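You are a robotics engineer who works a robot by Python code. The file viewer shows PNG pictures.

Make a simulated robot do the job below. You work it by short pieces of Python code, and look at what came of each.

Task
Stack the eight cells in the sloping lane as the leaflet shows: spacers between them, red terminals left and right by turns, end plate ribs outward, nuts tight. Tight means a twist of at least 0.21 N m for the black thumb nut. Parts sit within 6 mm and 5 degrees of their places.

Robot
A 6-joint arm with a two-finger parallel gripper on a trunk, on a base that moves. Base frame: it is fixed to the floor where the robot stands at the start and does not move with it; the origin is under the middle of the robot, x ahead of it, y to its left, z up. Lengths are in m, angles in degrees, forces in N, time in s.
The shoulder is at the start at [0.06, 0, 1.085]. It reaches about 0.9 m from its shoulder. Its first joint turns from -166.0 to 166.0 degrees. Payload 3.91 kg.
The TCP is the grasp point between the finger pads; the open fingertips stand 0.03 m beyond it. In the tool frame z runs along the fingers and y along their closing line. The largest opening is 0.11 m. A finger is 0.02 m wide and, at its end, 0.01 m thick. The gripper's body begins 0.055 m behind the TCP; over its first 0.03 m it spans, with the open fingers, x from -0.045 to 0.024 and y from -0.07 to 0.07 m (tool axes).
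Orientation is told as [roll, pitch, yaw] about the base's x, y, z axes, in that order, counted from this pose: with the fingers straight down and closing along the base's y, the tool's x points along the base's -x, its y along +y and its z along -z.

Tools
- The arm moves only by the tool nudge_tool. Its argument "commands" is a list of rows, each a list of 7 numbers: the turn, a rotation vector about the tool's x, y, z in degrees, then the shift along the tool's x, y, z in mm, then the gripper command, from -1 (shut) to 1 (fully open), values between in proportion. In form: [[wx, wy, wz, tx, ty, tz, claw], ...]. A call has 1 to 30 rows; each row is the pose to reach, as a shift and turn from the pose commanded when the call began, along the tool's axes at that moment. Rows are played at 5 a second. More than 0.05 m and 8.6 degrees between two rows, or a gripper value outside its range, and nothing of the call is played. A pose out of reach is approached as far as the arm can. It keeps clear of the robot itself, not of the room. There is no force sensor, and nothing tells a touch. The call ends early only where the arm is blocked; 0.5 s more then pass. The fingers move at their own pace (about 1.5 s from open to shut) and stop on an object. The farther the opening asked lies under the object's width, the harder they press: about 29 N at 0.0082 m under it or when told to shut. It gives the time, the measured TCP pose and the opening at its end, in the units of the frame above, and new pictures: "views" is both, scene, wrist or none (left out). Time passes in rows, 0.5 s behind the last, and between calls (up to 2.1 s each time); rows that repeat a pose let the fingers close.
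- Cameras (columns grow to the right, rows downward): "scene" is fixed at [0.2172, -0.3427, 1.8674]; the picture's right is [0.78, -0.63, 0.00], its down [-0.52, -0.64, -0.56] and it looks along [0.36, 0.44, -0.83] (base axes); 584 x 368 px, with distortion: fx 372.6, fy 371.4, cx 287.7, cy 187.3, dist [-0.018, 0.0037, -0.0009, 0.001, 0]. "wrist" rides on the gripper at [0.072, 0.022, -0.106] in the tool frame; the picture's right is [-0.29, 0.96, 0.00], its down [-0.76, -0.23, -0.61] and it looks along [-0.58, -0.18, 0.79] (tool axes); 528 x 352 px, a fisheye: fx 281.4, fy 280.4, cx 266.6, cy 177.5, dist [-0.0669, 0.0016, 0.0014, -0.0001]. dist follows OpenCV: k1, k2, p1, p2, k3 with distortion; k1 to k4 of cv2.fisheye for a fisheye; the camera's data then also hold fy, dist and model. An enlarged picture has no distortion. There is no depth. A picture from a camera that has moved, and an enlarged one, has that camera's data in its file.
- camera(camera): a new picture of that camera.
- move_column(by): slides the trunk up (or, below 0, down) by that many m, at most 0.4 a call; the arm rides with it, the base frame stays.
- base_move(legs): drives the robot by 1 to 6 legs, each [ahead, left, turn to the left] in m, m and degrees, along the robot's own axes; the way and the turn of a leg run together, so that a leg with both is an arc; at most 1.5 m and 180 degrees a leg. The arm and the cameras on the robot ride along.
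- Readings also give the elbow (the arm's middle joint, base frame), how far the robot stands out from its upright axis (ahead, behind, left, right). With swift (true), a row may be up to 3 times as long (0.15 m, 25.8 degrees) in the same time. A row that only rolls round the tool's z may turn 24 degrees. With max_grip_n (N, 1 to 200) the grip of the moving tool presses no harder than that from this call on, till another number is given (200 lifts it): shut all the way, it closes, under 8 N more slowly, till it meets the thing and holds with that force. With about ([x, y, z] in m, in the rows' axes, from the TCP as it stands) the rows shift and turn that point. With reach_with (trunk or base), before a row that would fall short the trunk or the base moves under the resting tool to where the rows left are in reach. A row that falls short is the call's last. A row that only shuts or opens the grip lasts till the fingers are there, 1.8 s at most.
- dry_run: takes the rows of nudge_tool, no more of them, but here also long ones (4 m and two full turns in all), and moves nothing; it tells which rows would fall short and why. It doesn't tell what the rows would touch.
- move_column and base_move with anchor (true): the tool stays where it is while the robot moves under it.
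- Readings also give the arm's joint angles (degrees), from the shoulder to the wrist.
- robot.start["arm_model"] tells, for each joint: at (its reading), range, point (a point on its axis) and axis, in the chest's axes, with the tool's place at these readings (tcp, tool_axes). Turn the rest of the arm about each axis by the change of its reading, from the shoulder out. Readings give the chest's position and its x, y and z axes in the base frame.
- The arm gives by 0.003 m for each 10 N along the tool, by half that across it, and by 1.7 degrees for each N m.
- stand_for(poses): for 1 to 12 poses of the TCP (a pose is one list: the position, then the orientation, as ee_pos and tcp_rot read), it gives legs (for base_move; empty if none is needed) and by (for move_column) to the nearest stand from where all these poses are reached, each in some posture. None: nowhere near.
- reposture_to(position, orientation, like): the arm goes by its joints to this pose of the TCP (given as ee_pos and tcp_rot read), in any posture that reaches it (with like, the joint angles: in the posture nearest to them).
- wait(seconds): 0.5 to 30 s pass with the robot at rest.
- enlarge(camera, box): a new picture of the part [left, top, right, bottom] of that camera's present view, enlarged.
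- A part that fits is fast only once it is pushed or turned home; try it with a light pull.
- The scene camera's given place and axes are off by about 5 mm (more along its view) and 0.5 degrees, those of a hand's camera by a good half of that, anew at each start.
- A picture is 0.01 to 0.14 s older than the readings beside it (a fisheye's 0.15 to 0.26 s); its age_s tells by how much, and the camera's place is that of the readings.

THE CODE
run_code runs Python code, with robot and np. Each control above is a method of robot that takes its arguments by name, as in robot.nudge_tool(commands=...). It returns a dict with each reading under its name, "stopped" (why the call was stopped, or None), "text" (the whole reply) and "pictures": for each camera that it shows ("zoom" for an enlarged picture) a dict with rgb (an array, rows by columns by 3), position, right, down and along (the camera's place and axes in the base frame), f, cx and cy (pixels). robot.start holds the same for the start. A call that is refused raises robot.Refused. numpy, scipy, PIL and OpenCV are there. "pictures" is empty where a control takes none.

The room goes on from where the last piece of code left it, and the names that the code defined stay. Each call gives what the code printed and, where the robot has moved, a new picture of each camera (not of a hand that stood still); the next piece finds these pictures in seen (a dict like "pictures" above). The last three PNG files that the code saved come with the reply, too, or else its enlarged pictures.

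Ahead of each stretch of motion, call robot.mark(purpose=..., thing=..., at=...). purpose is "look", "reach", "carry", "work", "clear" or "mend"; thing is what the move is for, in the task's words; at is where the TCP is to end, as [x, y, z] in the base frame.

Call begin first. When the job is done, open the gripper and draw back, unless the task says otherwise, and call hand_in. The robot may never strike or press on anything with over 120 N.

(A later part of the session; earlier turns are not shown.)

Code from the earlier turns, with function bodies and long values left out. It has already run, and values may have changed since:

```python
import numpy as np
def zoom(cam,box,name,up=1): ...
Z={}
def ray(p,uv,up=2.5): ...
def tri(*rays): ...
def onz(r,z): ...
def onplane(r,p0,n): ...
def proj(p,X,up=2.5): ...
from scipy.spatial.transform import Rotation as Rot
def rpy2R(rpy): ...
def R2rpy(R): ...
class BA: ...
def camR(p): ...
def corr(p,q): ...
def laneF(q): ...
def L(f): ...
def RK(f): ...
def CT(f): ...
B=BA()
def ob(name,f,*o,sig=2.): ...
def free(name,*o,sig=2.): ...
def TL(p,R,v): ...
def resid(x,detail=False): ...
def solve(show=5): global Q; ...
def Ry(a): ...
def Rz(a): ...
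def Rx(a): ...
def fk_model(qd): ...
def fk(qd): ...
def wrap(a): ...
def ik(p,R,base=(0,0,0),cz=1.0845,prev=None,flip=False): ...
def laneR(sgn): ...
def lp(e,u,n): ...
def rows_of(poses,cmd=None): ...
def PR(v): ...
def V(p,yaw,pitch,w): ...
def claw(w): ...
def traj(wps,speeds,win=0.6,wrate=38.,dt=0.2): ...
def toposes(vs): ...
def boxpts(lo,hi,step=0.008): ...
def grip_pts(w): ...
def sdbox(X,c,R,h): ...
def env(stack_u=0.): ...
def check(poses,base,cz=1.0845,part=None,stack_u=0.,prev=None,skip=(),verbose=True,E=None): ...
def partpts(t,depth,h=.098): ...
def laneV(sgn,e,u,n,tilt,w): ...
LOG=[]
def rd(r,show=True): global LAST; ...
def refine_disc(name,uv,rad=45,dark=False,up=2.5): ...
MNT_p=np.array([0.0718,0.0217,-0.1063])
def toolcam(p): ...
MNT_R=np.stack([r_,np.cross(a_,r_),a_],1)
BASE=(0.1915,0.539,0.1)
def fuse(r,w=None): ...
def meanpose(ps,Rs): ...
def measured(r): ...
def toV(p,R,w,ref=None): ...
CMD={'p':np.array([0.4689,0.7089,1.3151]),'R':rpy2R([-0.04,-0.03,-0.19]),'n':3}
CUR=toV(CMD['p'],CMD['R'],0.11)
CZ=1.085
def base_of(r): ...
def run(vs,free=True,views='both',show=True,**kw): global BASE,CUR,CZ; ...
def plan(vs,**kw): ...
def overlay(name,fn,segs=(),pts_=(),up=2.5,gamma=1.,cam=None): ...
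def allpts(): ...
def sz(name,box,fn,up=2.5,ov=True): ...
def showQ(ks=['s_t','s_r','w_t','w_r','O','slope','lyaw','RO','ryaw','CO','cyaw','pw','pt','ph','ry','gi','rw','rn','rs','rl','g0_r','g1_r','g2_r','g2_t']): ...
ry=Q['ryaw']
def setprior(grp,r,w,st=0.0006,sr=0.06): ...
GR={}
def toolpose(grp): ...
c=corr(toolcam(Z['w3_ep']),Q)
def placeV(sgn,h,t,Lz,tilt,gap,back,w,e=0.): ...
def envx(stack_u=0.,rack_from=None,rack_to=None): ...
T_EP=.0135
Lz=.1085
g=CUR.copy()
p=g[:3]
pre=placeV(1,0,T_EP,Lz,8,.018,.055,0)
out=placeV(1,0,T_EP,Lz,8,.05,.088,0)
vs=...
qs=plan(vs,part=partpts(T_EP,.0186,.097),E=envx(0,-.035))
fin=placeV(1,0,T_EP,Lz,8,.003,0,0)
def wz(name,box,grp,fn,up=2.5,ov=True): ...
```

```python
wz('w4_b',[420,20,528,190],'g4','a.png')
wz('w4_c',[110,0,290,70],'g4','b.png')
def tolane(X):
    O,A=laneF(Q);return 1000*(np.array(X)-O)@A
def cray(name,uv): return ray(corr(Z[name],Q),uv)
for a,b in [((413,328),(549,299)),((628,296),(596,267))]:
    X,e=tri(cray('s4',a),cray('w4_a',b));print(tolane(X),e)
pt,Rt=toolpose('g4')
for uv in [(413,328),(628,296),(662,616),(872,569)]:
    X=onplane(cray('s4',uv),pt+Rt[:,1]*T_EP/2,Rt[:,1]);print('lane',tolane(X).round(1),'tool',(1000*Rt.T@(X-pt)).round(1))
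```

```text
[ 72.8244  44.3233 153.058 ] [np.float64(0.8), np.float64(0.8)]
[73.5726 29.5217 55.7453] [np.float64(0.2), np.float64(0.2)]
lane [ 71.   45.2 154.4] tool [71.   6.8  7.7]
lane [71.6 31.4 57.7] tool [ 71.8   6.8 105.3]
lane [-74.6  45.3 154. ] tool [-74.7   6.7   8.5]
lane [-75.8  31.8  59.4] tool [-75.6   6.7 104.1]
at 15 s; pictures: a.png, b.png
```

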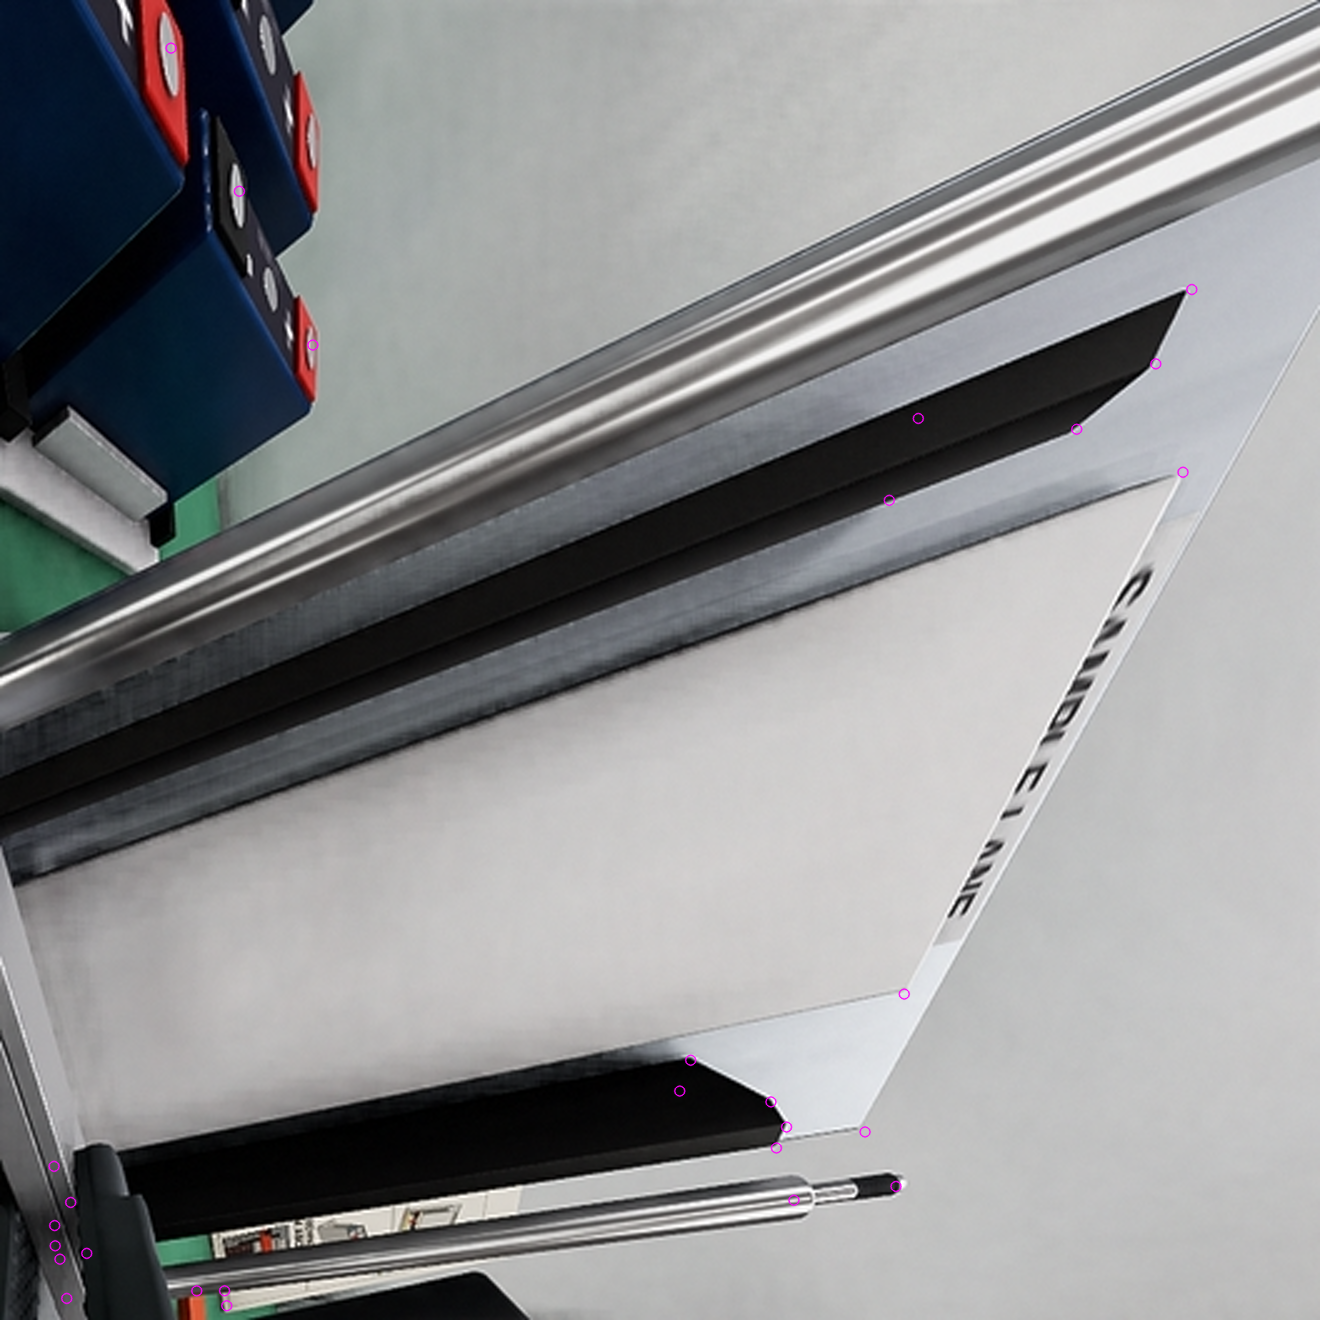

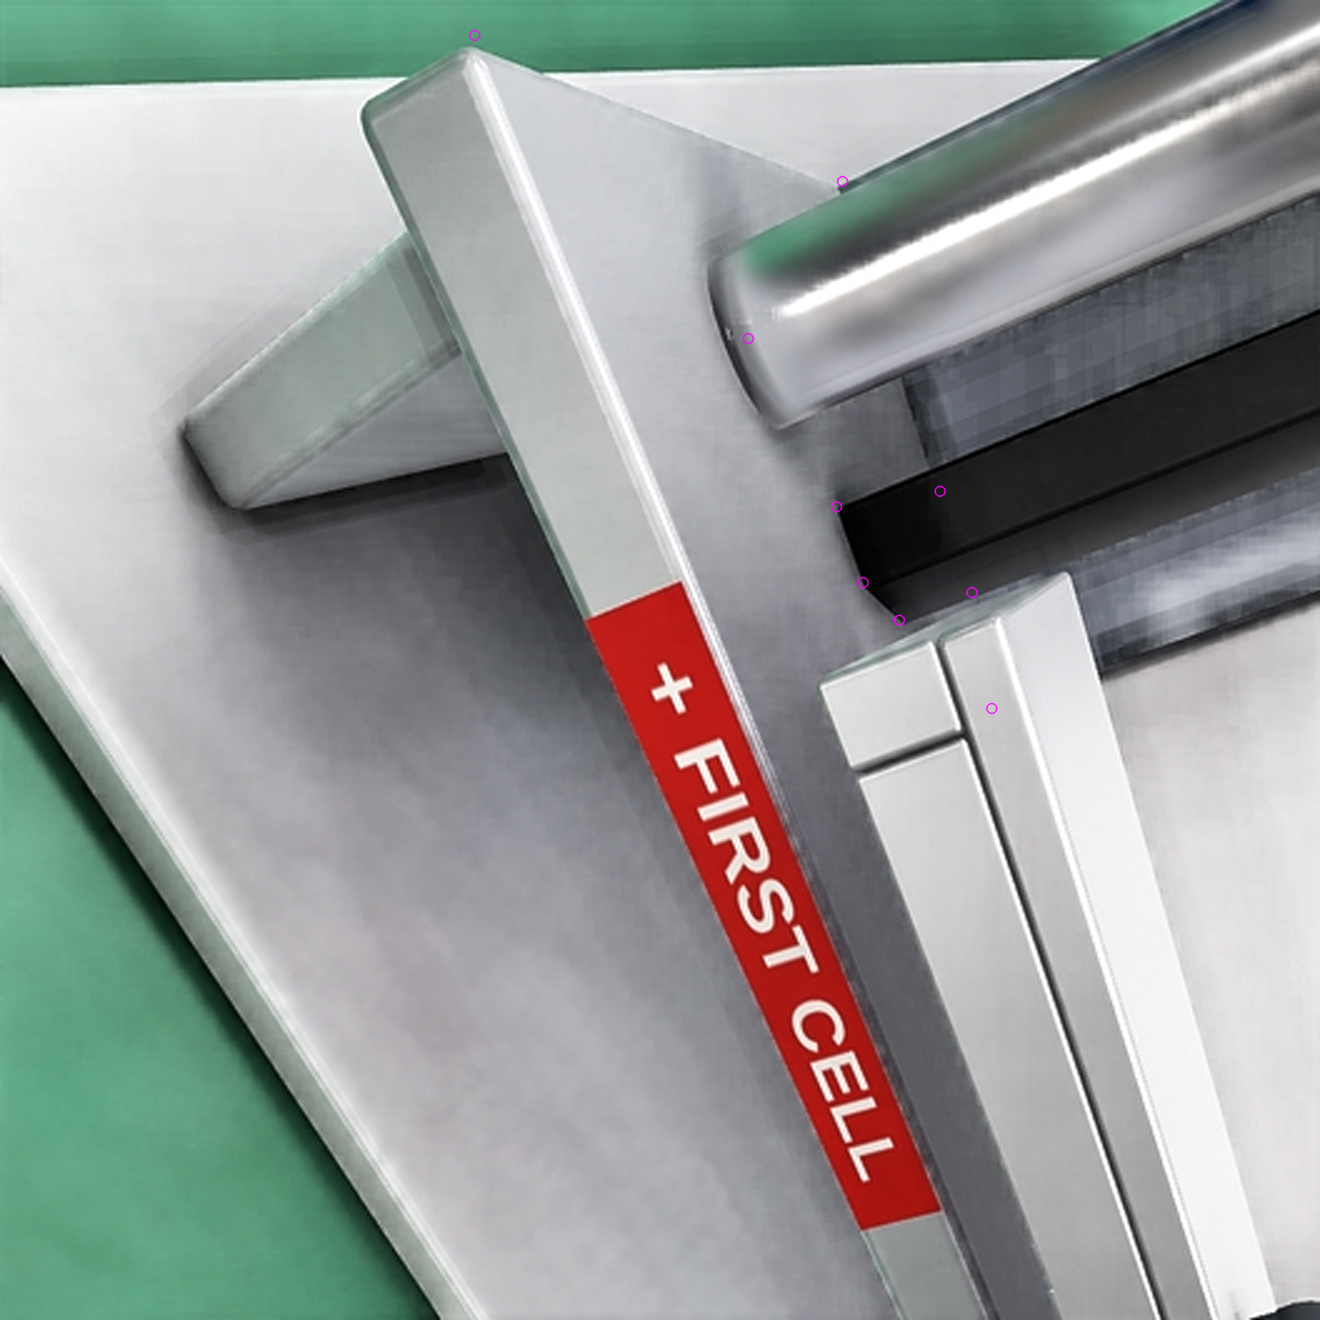

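```python
for nm,uv in dict(gLto=(1187,290),gLtc=(1153,363),gLti=(1074,429),whiteTL=(1180,473),whiteTR=(903,990),gRtib=(690,1057),gRto=(777,1144),backTR=(862,1128),c1pos=(168,53),c5neg=(237,194),c5pos=(310,346)).items(): ob(nm,None,('w4_b',uv),sig=3)
for nm,uv in dict(gLbo=(838,510),gLbc=(864,586),gLbi=(900,622)).items(): ob(nm,None,('w4_c',uv),sig=3)
ob('footFL',None,('w4_c',(472,42)),sig=6)
free('labL',('w4_c',(681,581)),('lane_mid',(314,256)),('w_lane',(938,387)),('w1_lane',(771,306)),sig=2)
free('labR',('w4_c',(941,1211)),('lane_mid',(470,434)),('w_lane',(674,453)),('w1_lane',(605,357)),sig=2)
sd=solve(6);showQ(['s_t','s_r','w_t','w_r','O','slope','lyaw','RO','ryaw','CO','cyaw','gi','rw','rn','rs','rl','fn'])
pt,Rt=toolpose('g4');print('tool',tolane(pt),'cmd',tolane(CMD['p']),R2rpy(Rt)-R2rpy(CMD['R']))
for a,b in [((413,328),(549,299)),((628,296),(596,267))]:
    X,e=tri(cray('s4',a),cray('w4_a',b));print(tolane(X),e,(1000*Rt.T@(X-pt)).round(1))
for uv in [(413,328),(628,296),(662,616),(872,569)]:
    X=onplane(cray('s4',uv),pt+Rt[:,1]*T_EP/2,Rt[:,1]);print('lane',tolane(X).round(1),'tool',(1000*Rt.T@(X-pt)).round(1))
```

```text
cost 71.17994698920032 546
  res rodRb lane_mid [-2.9  5.5]
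  res rodRb w_lane [-0.8 -8.1]
  res tip-1-1 t_fL [1.6 7.2]
  res tip-11 t_fR [-3.8 -7. ]
  res footFL w4_c [ 6.4 -1.3]
s_t [-0.0037 -0.0013  0.003 ] +- [0.0014 0.0011 0.0014]
s_r [-0.3315  0.0452  0.1935] +- [0.0475 0.0654 0.0555]
w_t [-0.0028 -0.0007 -0.0028] +- [0.0002 0.0003 0.0008]
w_r [ 0.0999 -0.0732 -0.092 ] +- [0.0599 0.0475 0.0578]
O [0.6075 0.2517 0.8136] +- [0.0007 0.0004 0.0008]
slope 24.2306 +- 0.076
lyaw -0.7924 +- 0.0802
RO [0.598  0.0518 0.8637] +- [0.0006 0.0004 0.0008]
ryaw -0.8338 +- 0.0739
CO [0.7382 0.6733 0.8681] +- [0.0008 0.0006 0.0008]
cyaw -10.1425 +- 0.067
gi 0.0751 +- 0.0002
rw 0.105 +- 0.0002
rn 0.0514 +- 0.0004
rs 0.2711 +- 0.0004
rl 0.298 +- 0.0005
fn 0.0926 +- 0.0004
tool [  0.2364  39.5652 163.6676] cmd [  0.1179  39.6706 163.3917] [-0.0499 -0.0424 -0.0884]
[ 73.0607  44.1749 152.9027] [np.float64(0.7), np.float64(0.7)] [72.9  6.1  9.8]
[73.7832 29.3767 55.5187] [np.float64(0.2), np.float64(0.2)] [ 73.8   5.2 108.3]
lane [ 71.4  45.  154.2] tool [71.2  6.8  8.4]
lane [71.9 31.3 57.5] tool [ 71.9   6.8 106.1]
lane [-74.2  45.  153.6] tool [-74.4   6.8   9.4]
lane [-75.5  31.5  59. ] tool [-75.4   6.8 104.9]
at 15 s; pictures: none, as the robot has not moved
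```

```python
fin=placeV(1,0,T_EP,Lz,8,.0045,-.0003,0)
vs=traj([CUR,placeV(1,0,T_EP,Lz,8,.008,.02,0),fin],[.07,.04],win=0.5)
check(toposes(vs),BASE,CZ,part=partpts(T_EP,.0186,.097),E=envx(0,-.035))
r=run(vs,free=False)
wz('w5_a',[130,0,400,230],'g5','a.png')
sz('s5',[205,140,305,240],'b.png')
```

```text
rows 8 qmin [ 71.  46.   0. 117.  92.  55. -79.] qmax [ 80.  53.   0. 121. 103.  56. -75.] dqmax [2. 2. 0. 1. 3. 0. 1.]
  near: {'part/foot': (np.float64(4.5), 7), 'part/rail1': (np.float64(2.0), 2), 'part/rod1': (np.float64(22.9), 0), 'part/rail-1': (np.float64(2.0), 6), 'part/rod-1': (np.float64(23.0), 6), 'fingers/foot': (np.float64(12.2), 7), 'part/floor': (np.float64(-0.2), 7), 'part/back': (np.float64(9.8), 7)}
t 17.5 p [0.5188 0.2528 0.8817] err mm [-0.9 -0.2 -0.2] deg [-0.03 -0.22 -0.06] w 0.0132 q [71.5, 53.1, 0.0, 117.7, 103.4, 55.4, -79.5] cz 1.0848 stopped None
at 17 s; pictures: scene, wrist, a.png, b.png
```

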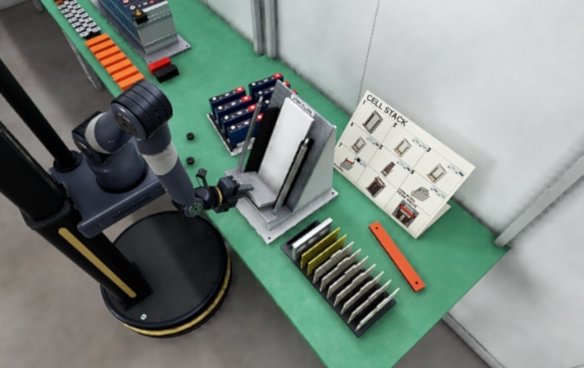

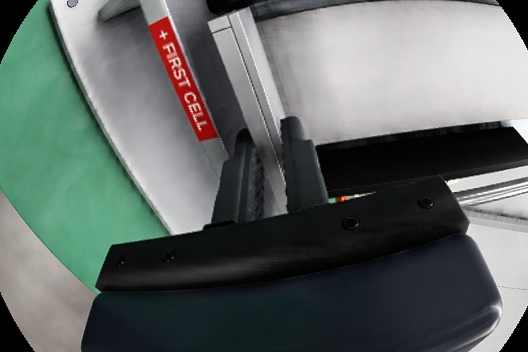

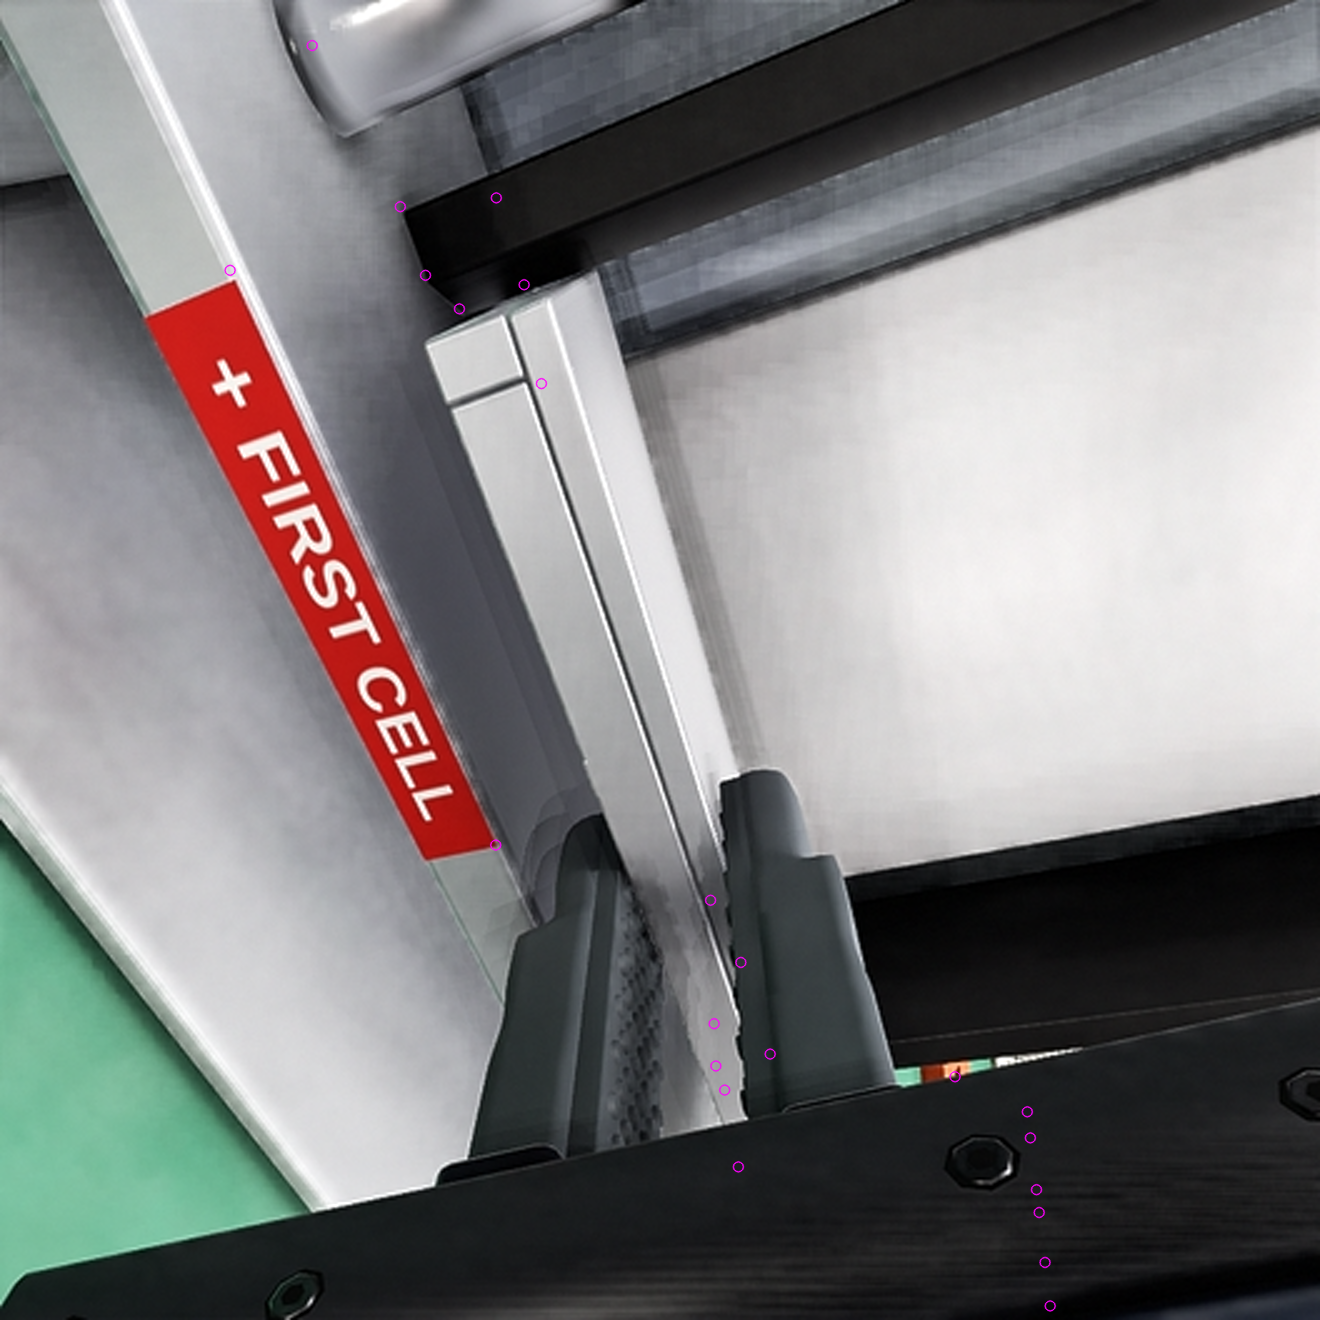

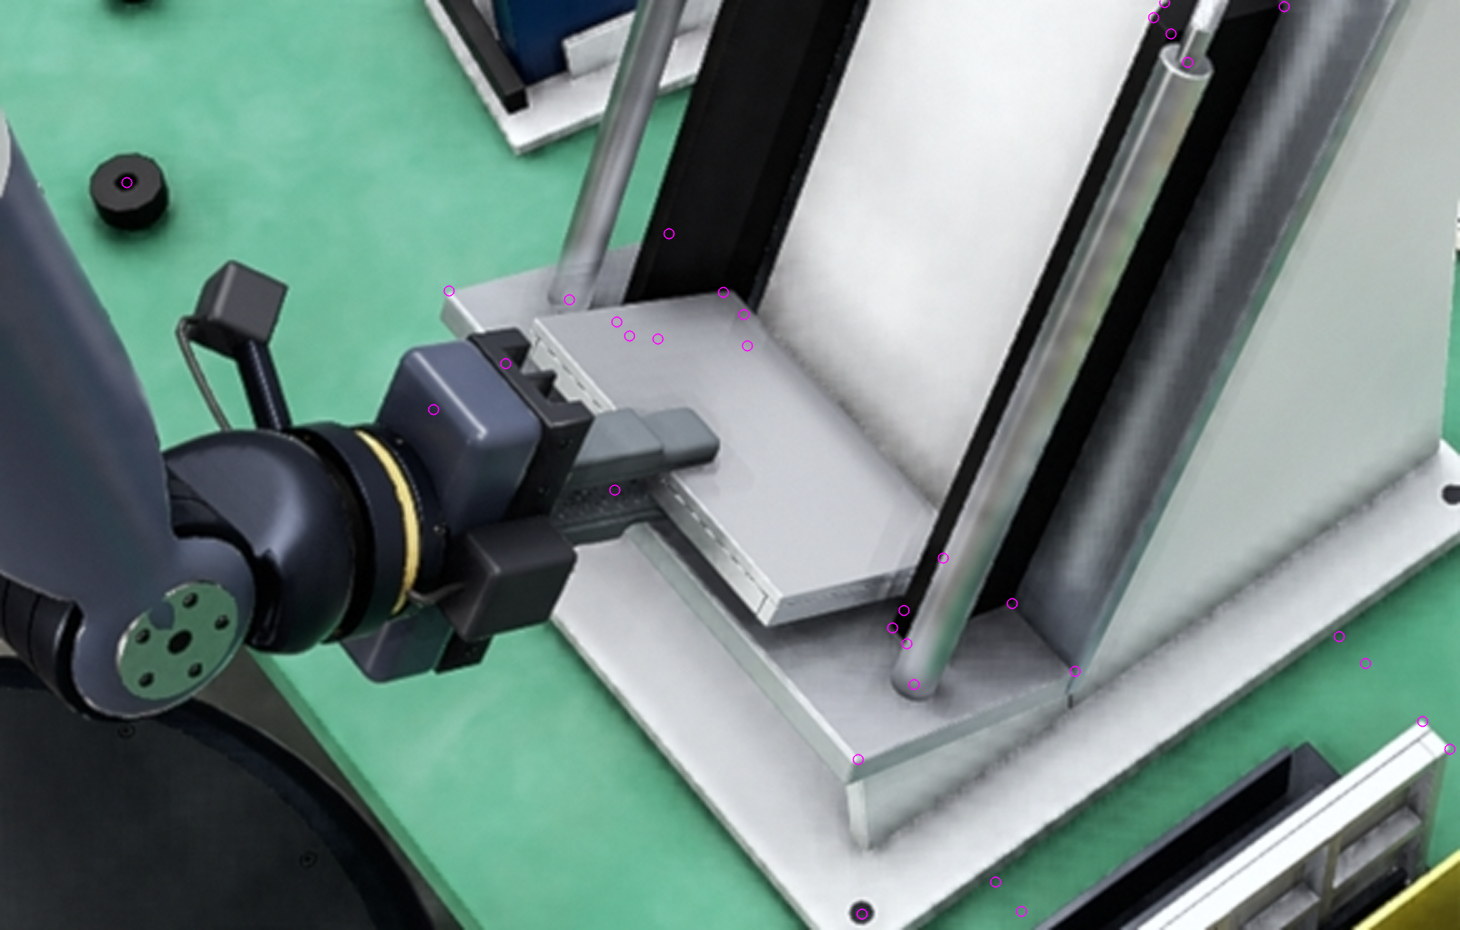

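```python
O,A=laneF(Q);E_,U_,N_=A.T
def shift(v,e=0,u=0,n=0,w=None):
    O,A=laneF(Q);o=np.array(v,float).copy();o[:3]+=A@np.array([e,u,n])
    if w is not None: o[5]=w
    return o
o=shift(CUR,w=.020)
end=shift(o,n=.042)
robot.mark(purpose='clear',thing='first end plate',at=[float(v) for v in end[:3]])
vs=[o]+traj([o,shift(o,n=.026),end],[.03,.06],win=0.4)
r=run(vs)
wz('w6_a',[130,0,400,230],'g6','a.png')
sz('s6',[205,140,305,240],'b.png')
```

```text
t 20.6 p [0.4828 0.2528 0.8984] err mm [ 1.4 -0.7 -0.7] deg [ 0.09 -0.23 -0.11] w 0.0206 q [78.4, 49.7, 0.0, 120.1, 95.8, 56.4, -78.0] cz 1.0848 stopped None
at 21 s; pictures: scene, wrist, a.png, b.png
```

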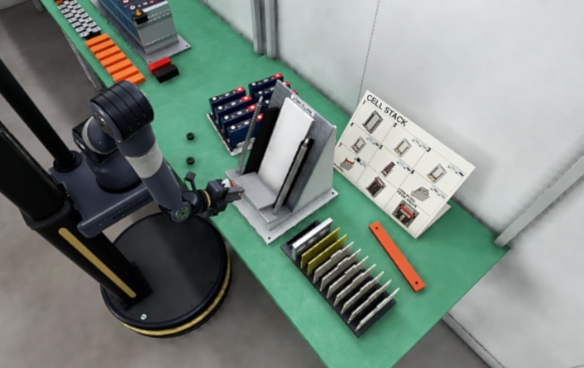

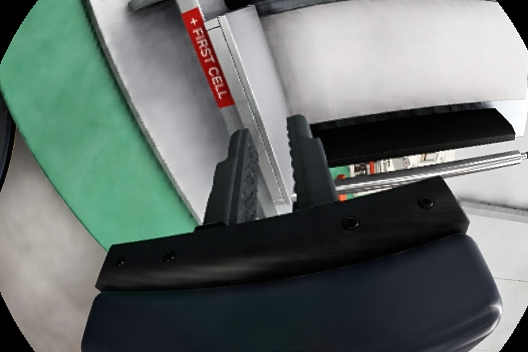

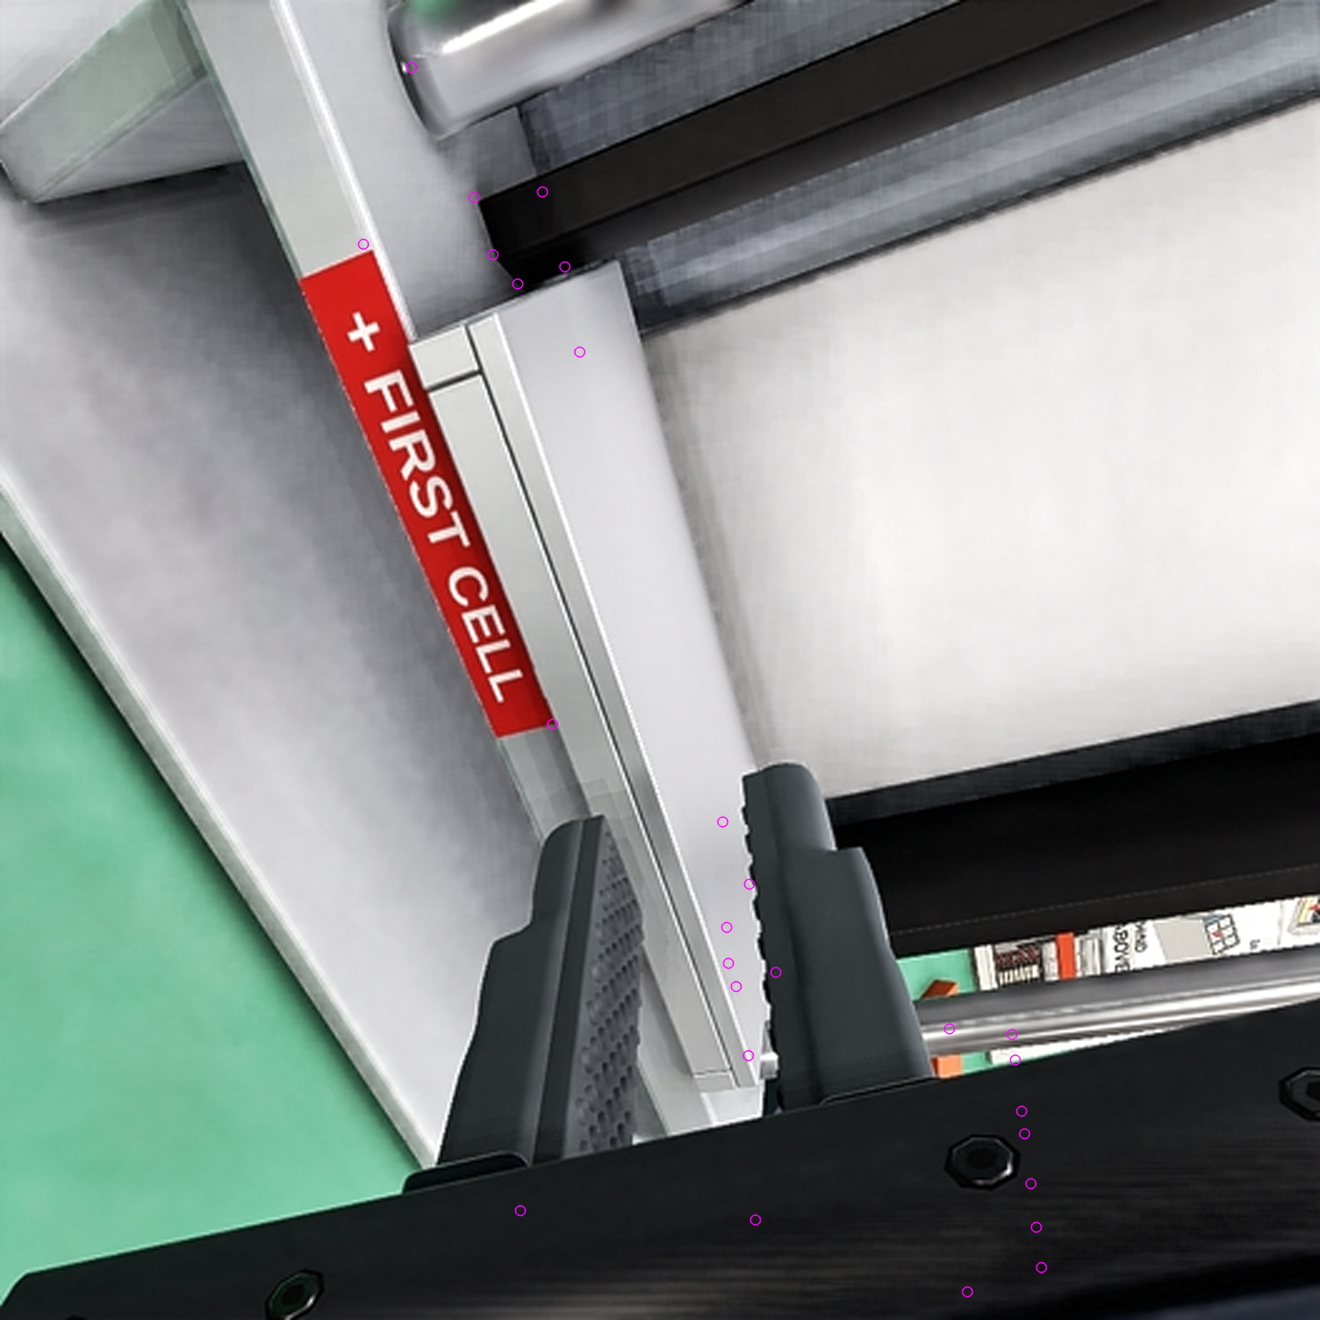

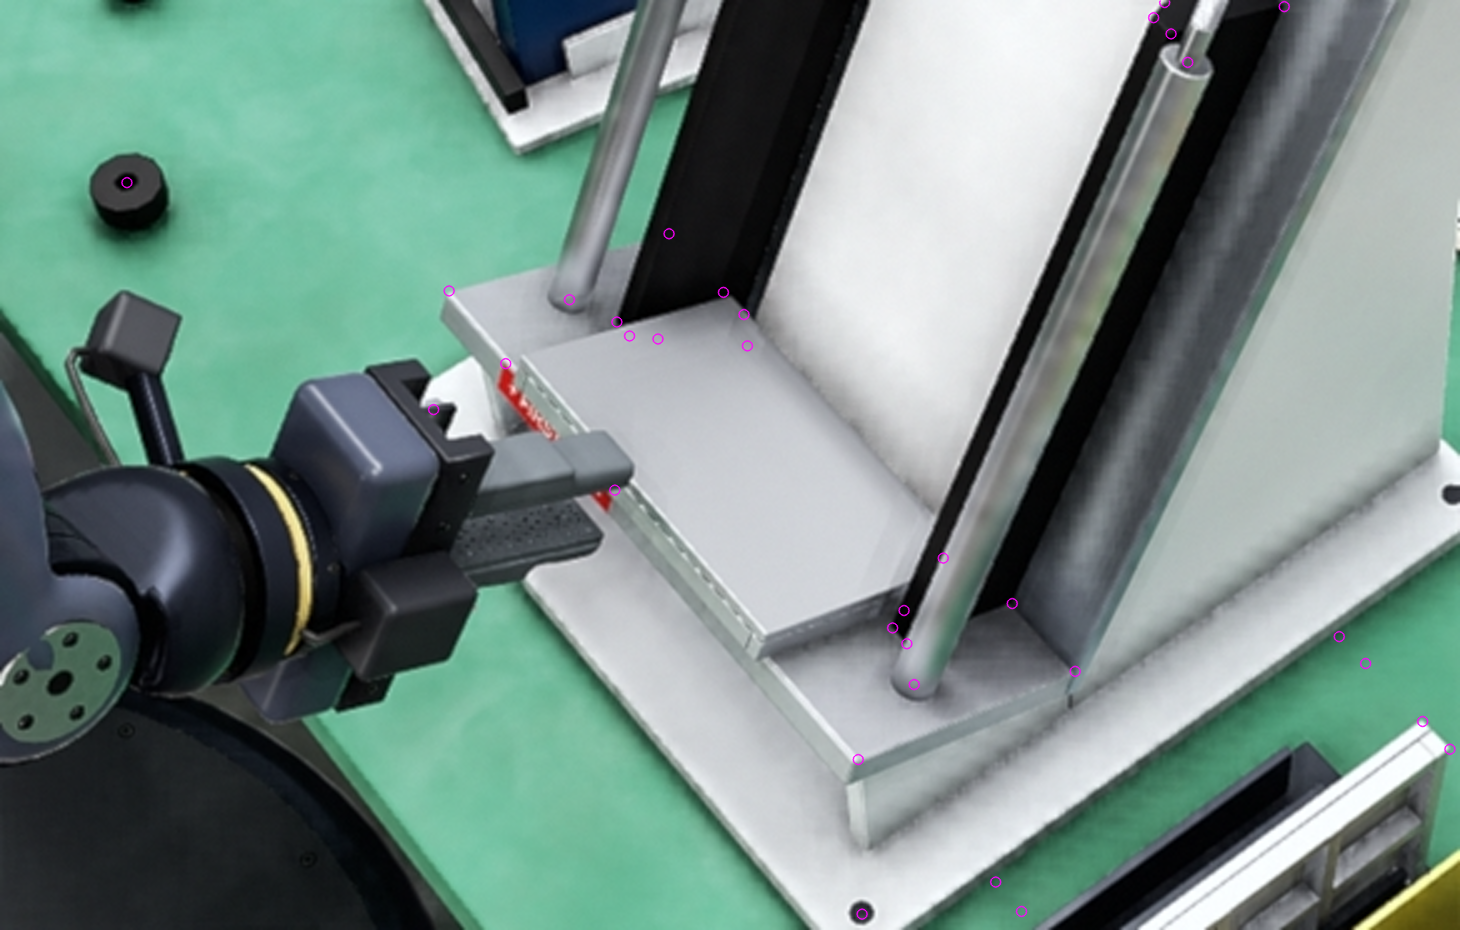

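```python
for nm,uv in dict(labL=(372,250),labR=(553,724),gLbo=(479,202)).items(): ob(nm,None,('w6_a',uv),sig=2)
for nm,uv in dict(labL=(235,280),labR=(497,846),gLbo=(401,211),gLbc=(426,281)).items(): ob(nm,None,('w5_a',uv),sig=2)
sd=solve(9)
O,A=laneF(Q);E_,U_,N_=A.T
for a,b in [((522,358),(496,313)),((729,295),(618,260)),((765,638),(756,1085))]:
    X,e=tri(cray('s6',a),cray('w6_a',b));print(tolane(X),e,tolane(onplane(cray('s6',a),lp(0,T_EP,0),U_)))
for g_ in ['g5','g6']: print(tolane(toolpose(g_)[0]))
print(tolane(fin[:3]),tolane(CUR[:3]),tolane(CMD['p']))
```

```text
cost 75.01807118115796 572
[73.03   13.3876 98.6254] [np.float64(0.5), np.float64(0.5)] [72.2952 13.5    99.16  ]
[73.8067 13.9185  2.9109] [np.float64(0.4), np.float64(0.4)] [74.6538 13.5     2.1766]
[-73.3544  12.1531  97.7009] [np.float64(0.9), np.float64(0.9)] [-74.9865  13.5     99.9155]
[  0.352   25.7449 108.7959]
[ -0.156   25.8037 148.8336]
[  0.1503  26.114  107.9626] [  0.1478  26.1097 149.9626] [ -0.087   26.0768 149.4458]
at 21 s; pictures: none, as the robot has not moved
```

```python
def rackp(y,z=0.): return Q['RO']+Rz(Q['ryaw'])@np.array([0,y,z])
H=T_EP;T_S=.003;PH=.097
ry=Q['ryaw']
gp=rackp(Q['ry'][1],.015)
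wo=.016
vs=traj([CUR,shift(CUR,u=.03,n=.02,w=wo),V([.49,.14,.985],-50,-27,wo),V(gp+[-.012,.005,.075],ry-3,-1,wo),V(gp+[0,0,.04],ry,0,wo),V(gp,ry,0,wo)],[.15,.23,.23,.14,.08])
qs=plan(vs,E=envx(H,-.035))
assert qs is not None and len(vs)<=28
robot.mark(purpose='reach',thing='first yellow insulating sheet',at=[float(v) for v in gp])
c=vs[-1].copy();c[5]=0
r=run(vs+[vs[-1],c],free=False)
wz('w7_a',[170,0,340,230],'g7','a.png')
```

```text
rows 22 qmin [ 59.  39.   0.  28.   0.  55. -77.] qmax [ 79.  76.   0. 121.  95.  81. -33.] dqmax [ 2.  4.  0.  7. 11.  3. 10.]
  near: {'fingers/stack': (np.float64(21.5), 0), 'fingers/tabs': (np.float64(6.5), 0), 'fingers/rack': (np.float64(-33.0), 21)}
  dry: every row is in reach
t 26.3 p [ 0.596  -0.0284  0.8788] err mm [-0.7 -0.1 -0.2] deg [ 0.13 -0.1   0.21] w 0.0023 q [58.5, 76.0, 0.0, 29.2, 0.1, 74.8, -58.1] cz 1.0849 stopped None
at 26 s; pictures: scene, wrist, a.png
```

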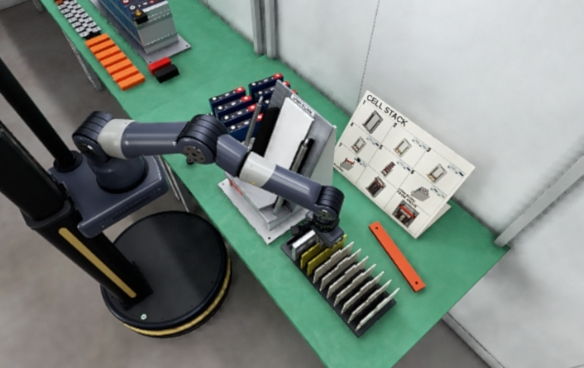

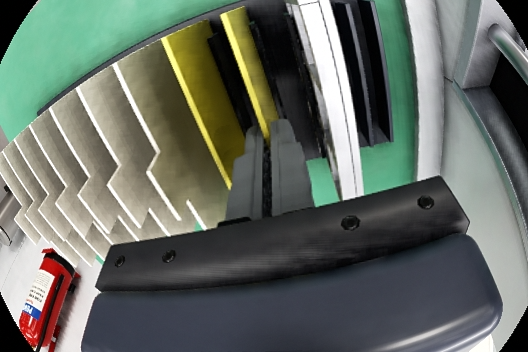

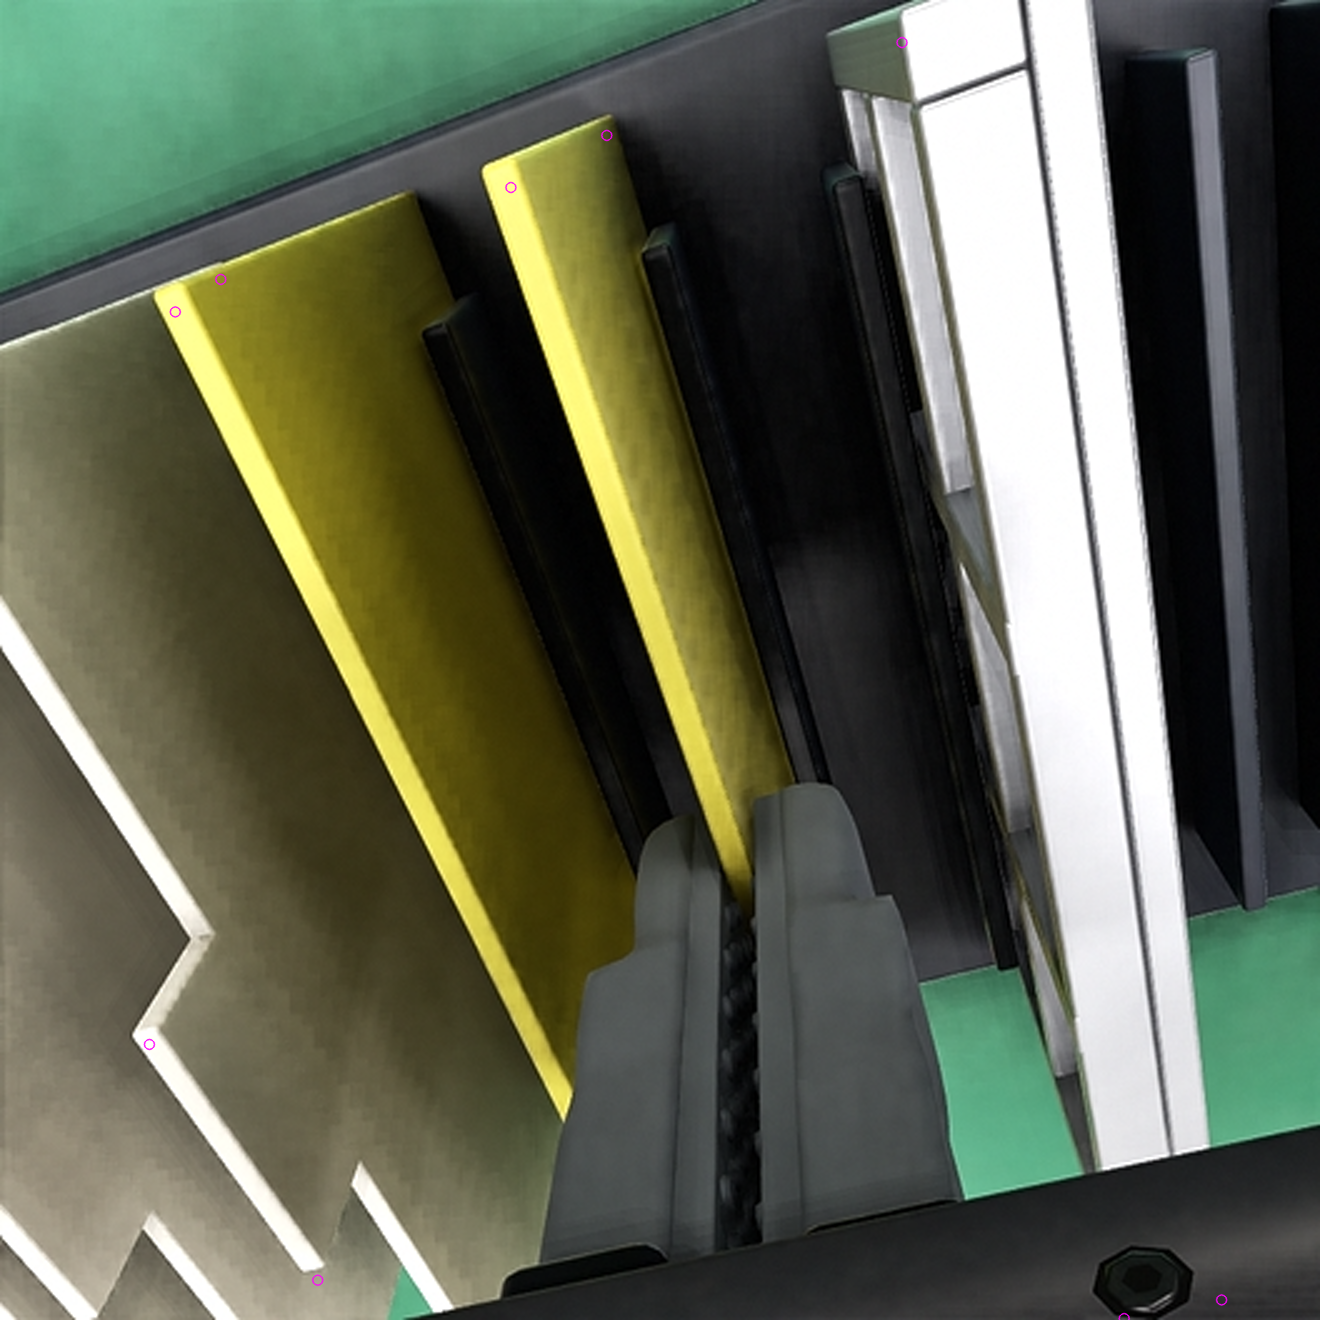

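```python
def inhand(name,uv,z): return 1000*onz(ray(corr(toolcam(Z[name]),Q),uv),z)
print(inhand('w7_a',(481,170),.015),inhand('w7_a',(516,156),.015),inhand('w3_ep',(411,215),.0114))
for nm,uv in dict(y2n=(168,288),s1tn=(145,1030),s1tf=(314,1270),ep2nr=(901,11)).items(): ob(nm,None,('w7_a',uv),sig=3)
sd=solve(9);pt,Rt=toolpose('g7');print(pt-gp,R2rpy(Rt),Q['RO'],Q['pw'])
```

```text
[74.647  -1.5254 15.    ] [74.6889  1.4515 15.    ] [73.5676 -7.2609 11.4   ]
cost 77.53923211805787 586
[ 0.0004 -0.0003 -0.0001] [ 0.1264 -0.1144 -0.6411] [0.5974 0.0517 0.8642] 0.07362816584417996
at 26 s; pictures: none, as the robot has not moved
```

```python
def insert_wps(sgn,h,t,Lz,tilt,gap,e=0.,press=0.):
    return [placeV(sgn,h,t,Lz,tilt,.045,.088,0,e),placeV(sgn,h,t,Lz,tilt,gap+.012,.05,0,e),placeV(sgn,h,t,Lz,tilt,gap+.003,.015,0,e),placeV(sgn,h,t,Lz,tilt,gap,-press,0,e)],[.13,.075,.04]
Lz=.015+PH
p=CUR[:3].copy()
iw,isp=insert_wps(1,H,T_S,Lz,8,.003,e=-.0007,press=-.0005)
vs=traj([CUR,V(p+[0,0,.04],ry,0,0),V(p+[-.03,0.012,.115],ry-2,0,0),V([.48,.115,1.02],-48,-25,0)]+iw,[.13,.22,.23,.23]+isp,wrate=41)
qs=plan(vs,part=partpts(T_S,.015,PH),E={**envx(H,-.108),'ep2':(rackp(-.042,-.048),Rz(ry),np.array([.074,.007,.049]))})
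```

```text
rows 26 qmin [ 58.  34.   0.  29.   0.  55. -78.] qmax [ 83.  76.   0. 122. 102.  82. -31.] dqmax [ 2.  5.  0.  7. 11.  4. 10.]
  near: {'fingers/rack': (np.float64(13.9), 0), 'fingers/ep2': (np.float64(21.0), 0), 'part/table': (np.float64(8.1), 0), 'part/rack': (np.float64(26.4), 0), 'part/ep2': (np.float64(13.4), 4), 'part/rod-1': (np.float64(17.2), 14), 'part/rail1': (np.float64(2.7), 21), 'part/rod1': (np.float64(23.6), 25), 'part/rail-1': (np.float64(1.3), 23), 'fingers/tabs': (np.float64(5.8), 25), 'part/stack': (np.float64(3.0), 25), 'part/tabs': (np.float64(3.0), 25), 'fingers/stack': (np.float64(6.0), 25), 'part/foot': (np.float64(16.5), 25), 'fingers/foot': (np.float64(19.5), 25), 'part/floor': (np.float64(0.5), 25), 'part/back': (np.float64(10.5), 25)}
  dry: every row is in reach
at 26 s; pictures: scene, wrist
```

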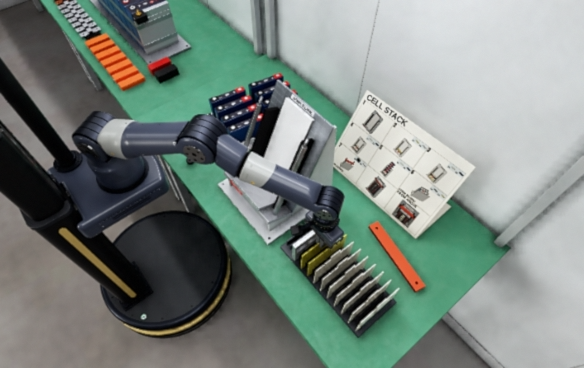

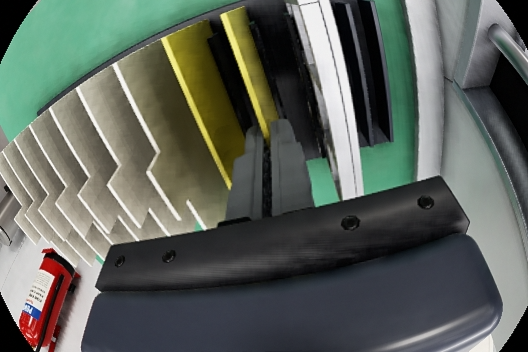

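```python
robot.mark(purpose='carry',thing='first yellow insulating sheet',at=[float(v) for v in vs[-1][:3]])
r=run(vs,free=False)
wz('w8_a',[130,0,400,230],'g8','a.png')
sz('s8',[205,140,305,240],'b.png')
```

```text
t 31.7 p [0.5182 0.2525 0.8918] err mm [-0.7  0.3  1.3] deg [-0.07  0.03 -0.06] w 0.0023 q [71.5, 51.1, 0.0, 118.2, 102.4, 54.8, -77.8] cz 1.0849 stopped None
at 32 s; pictures: scene, wrist, a.png, b.png
```

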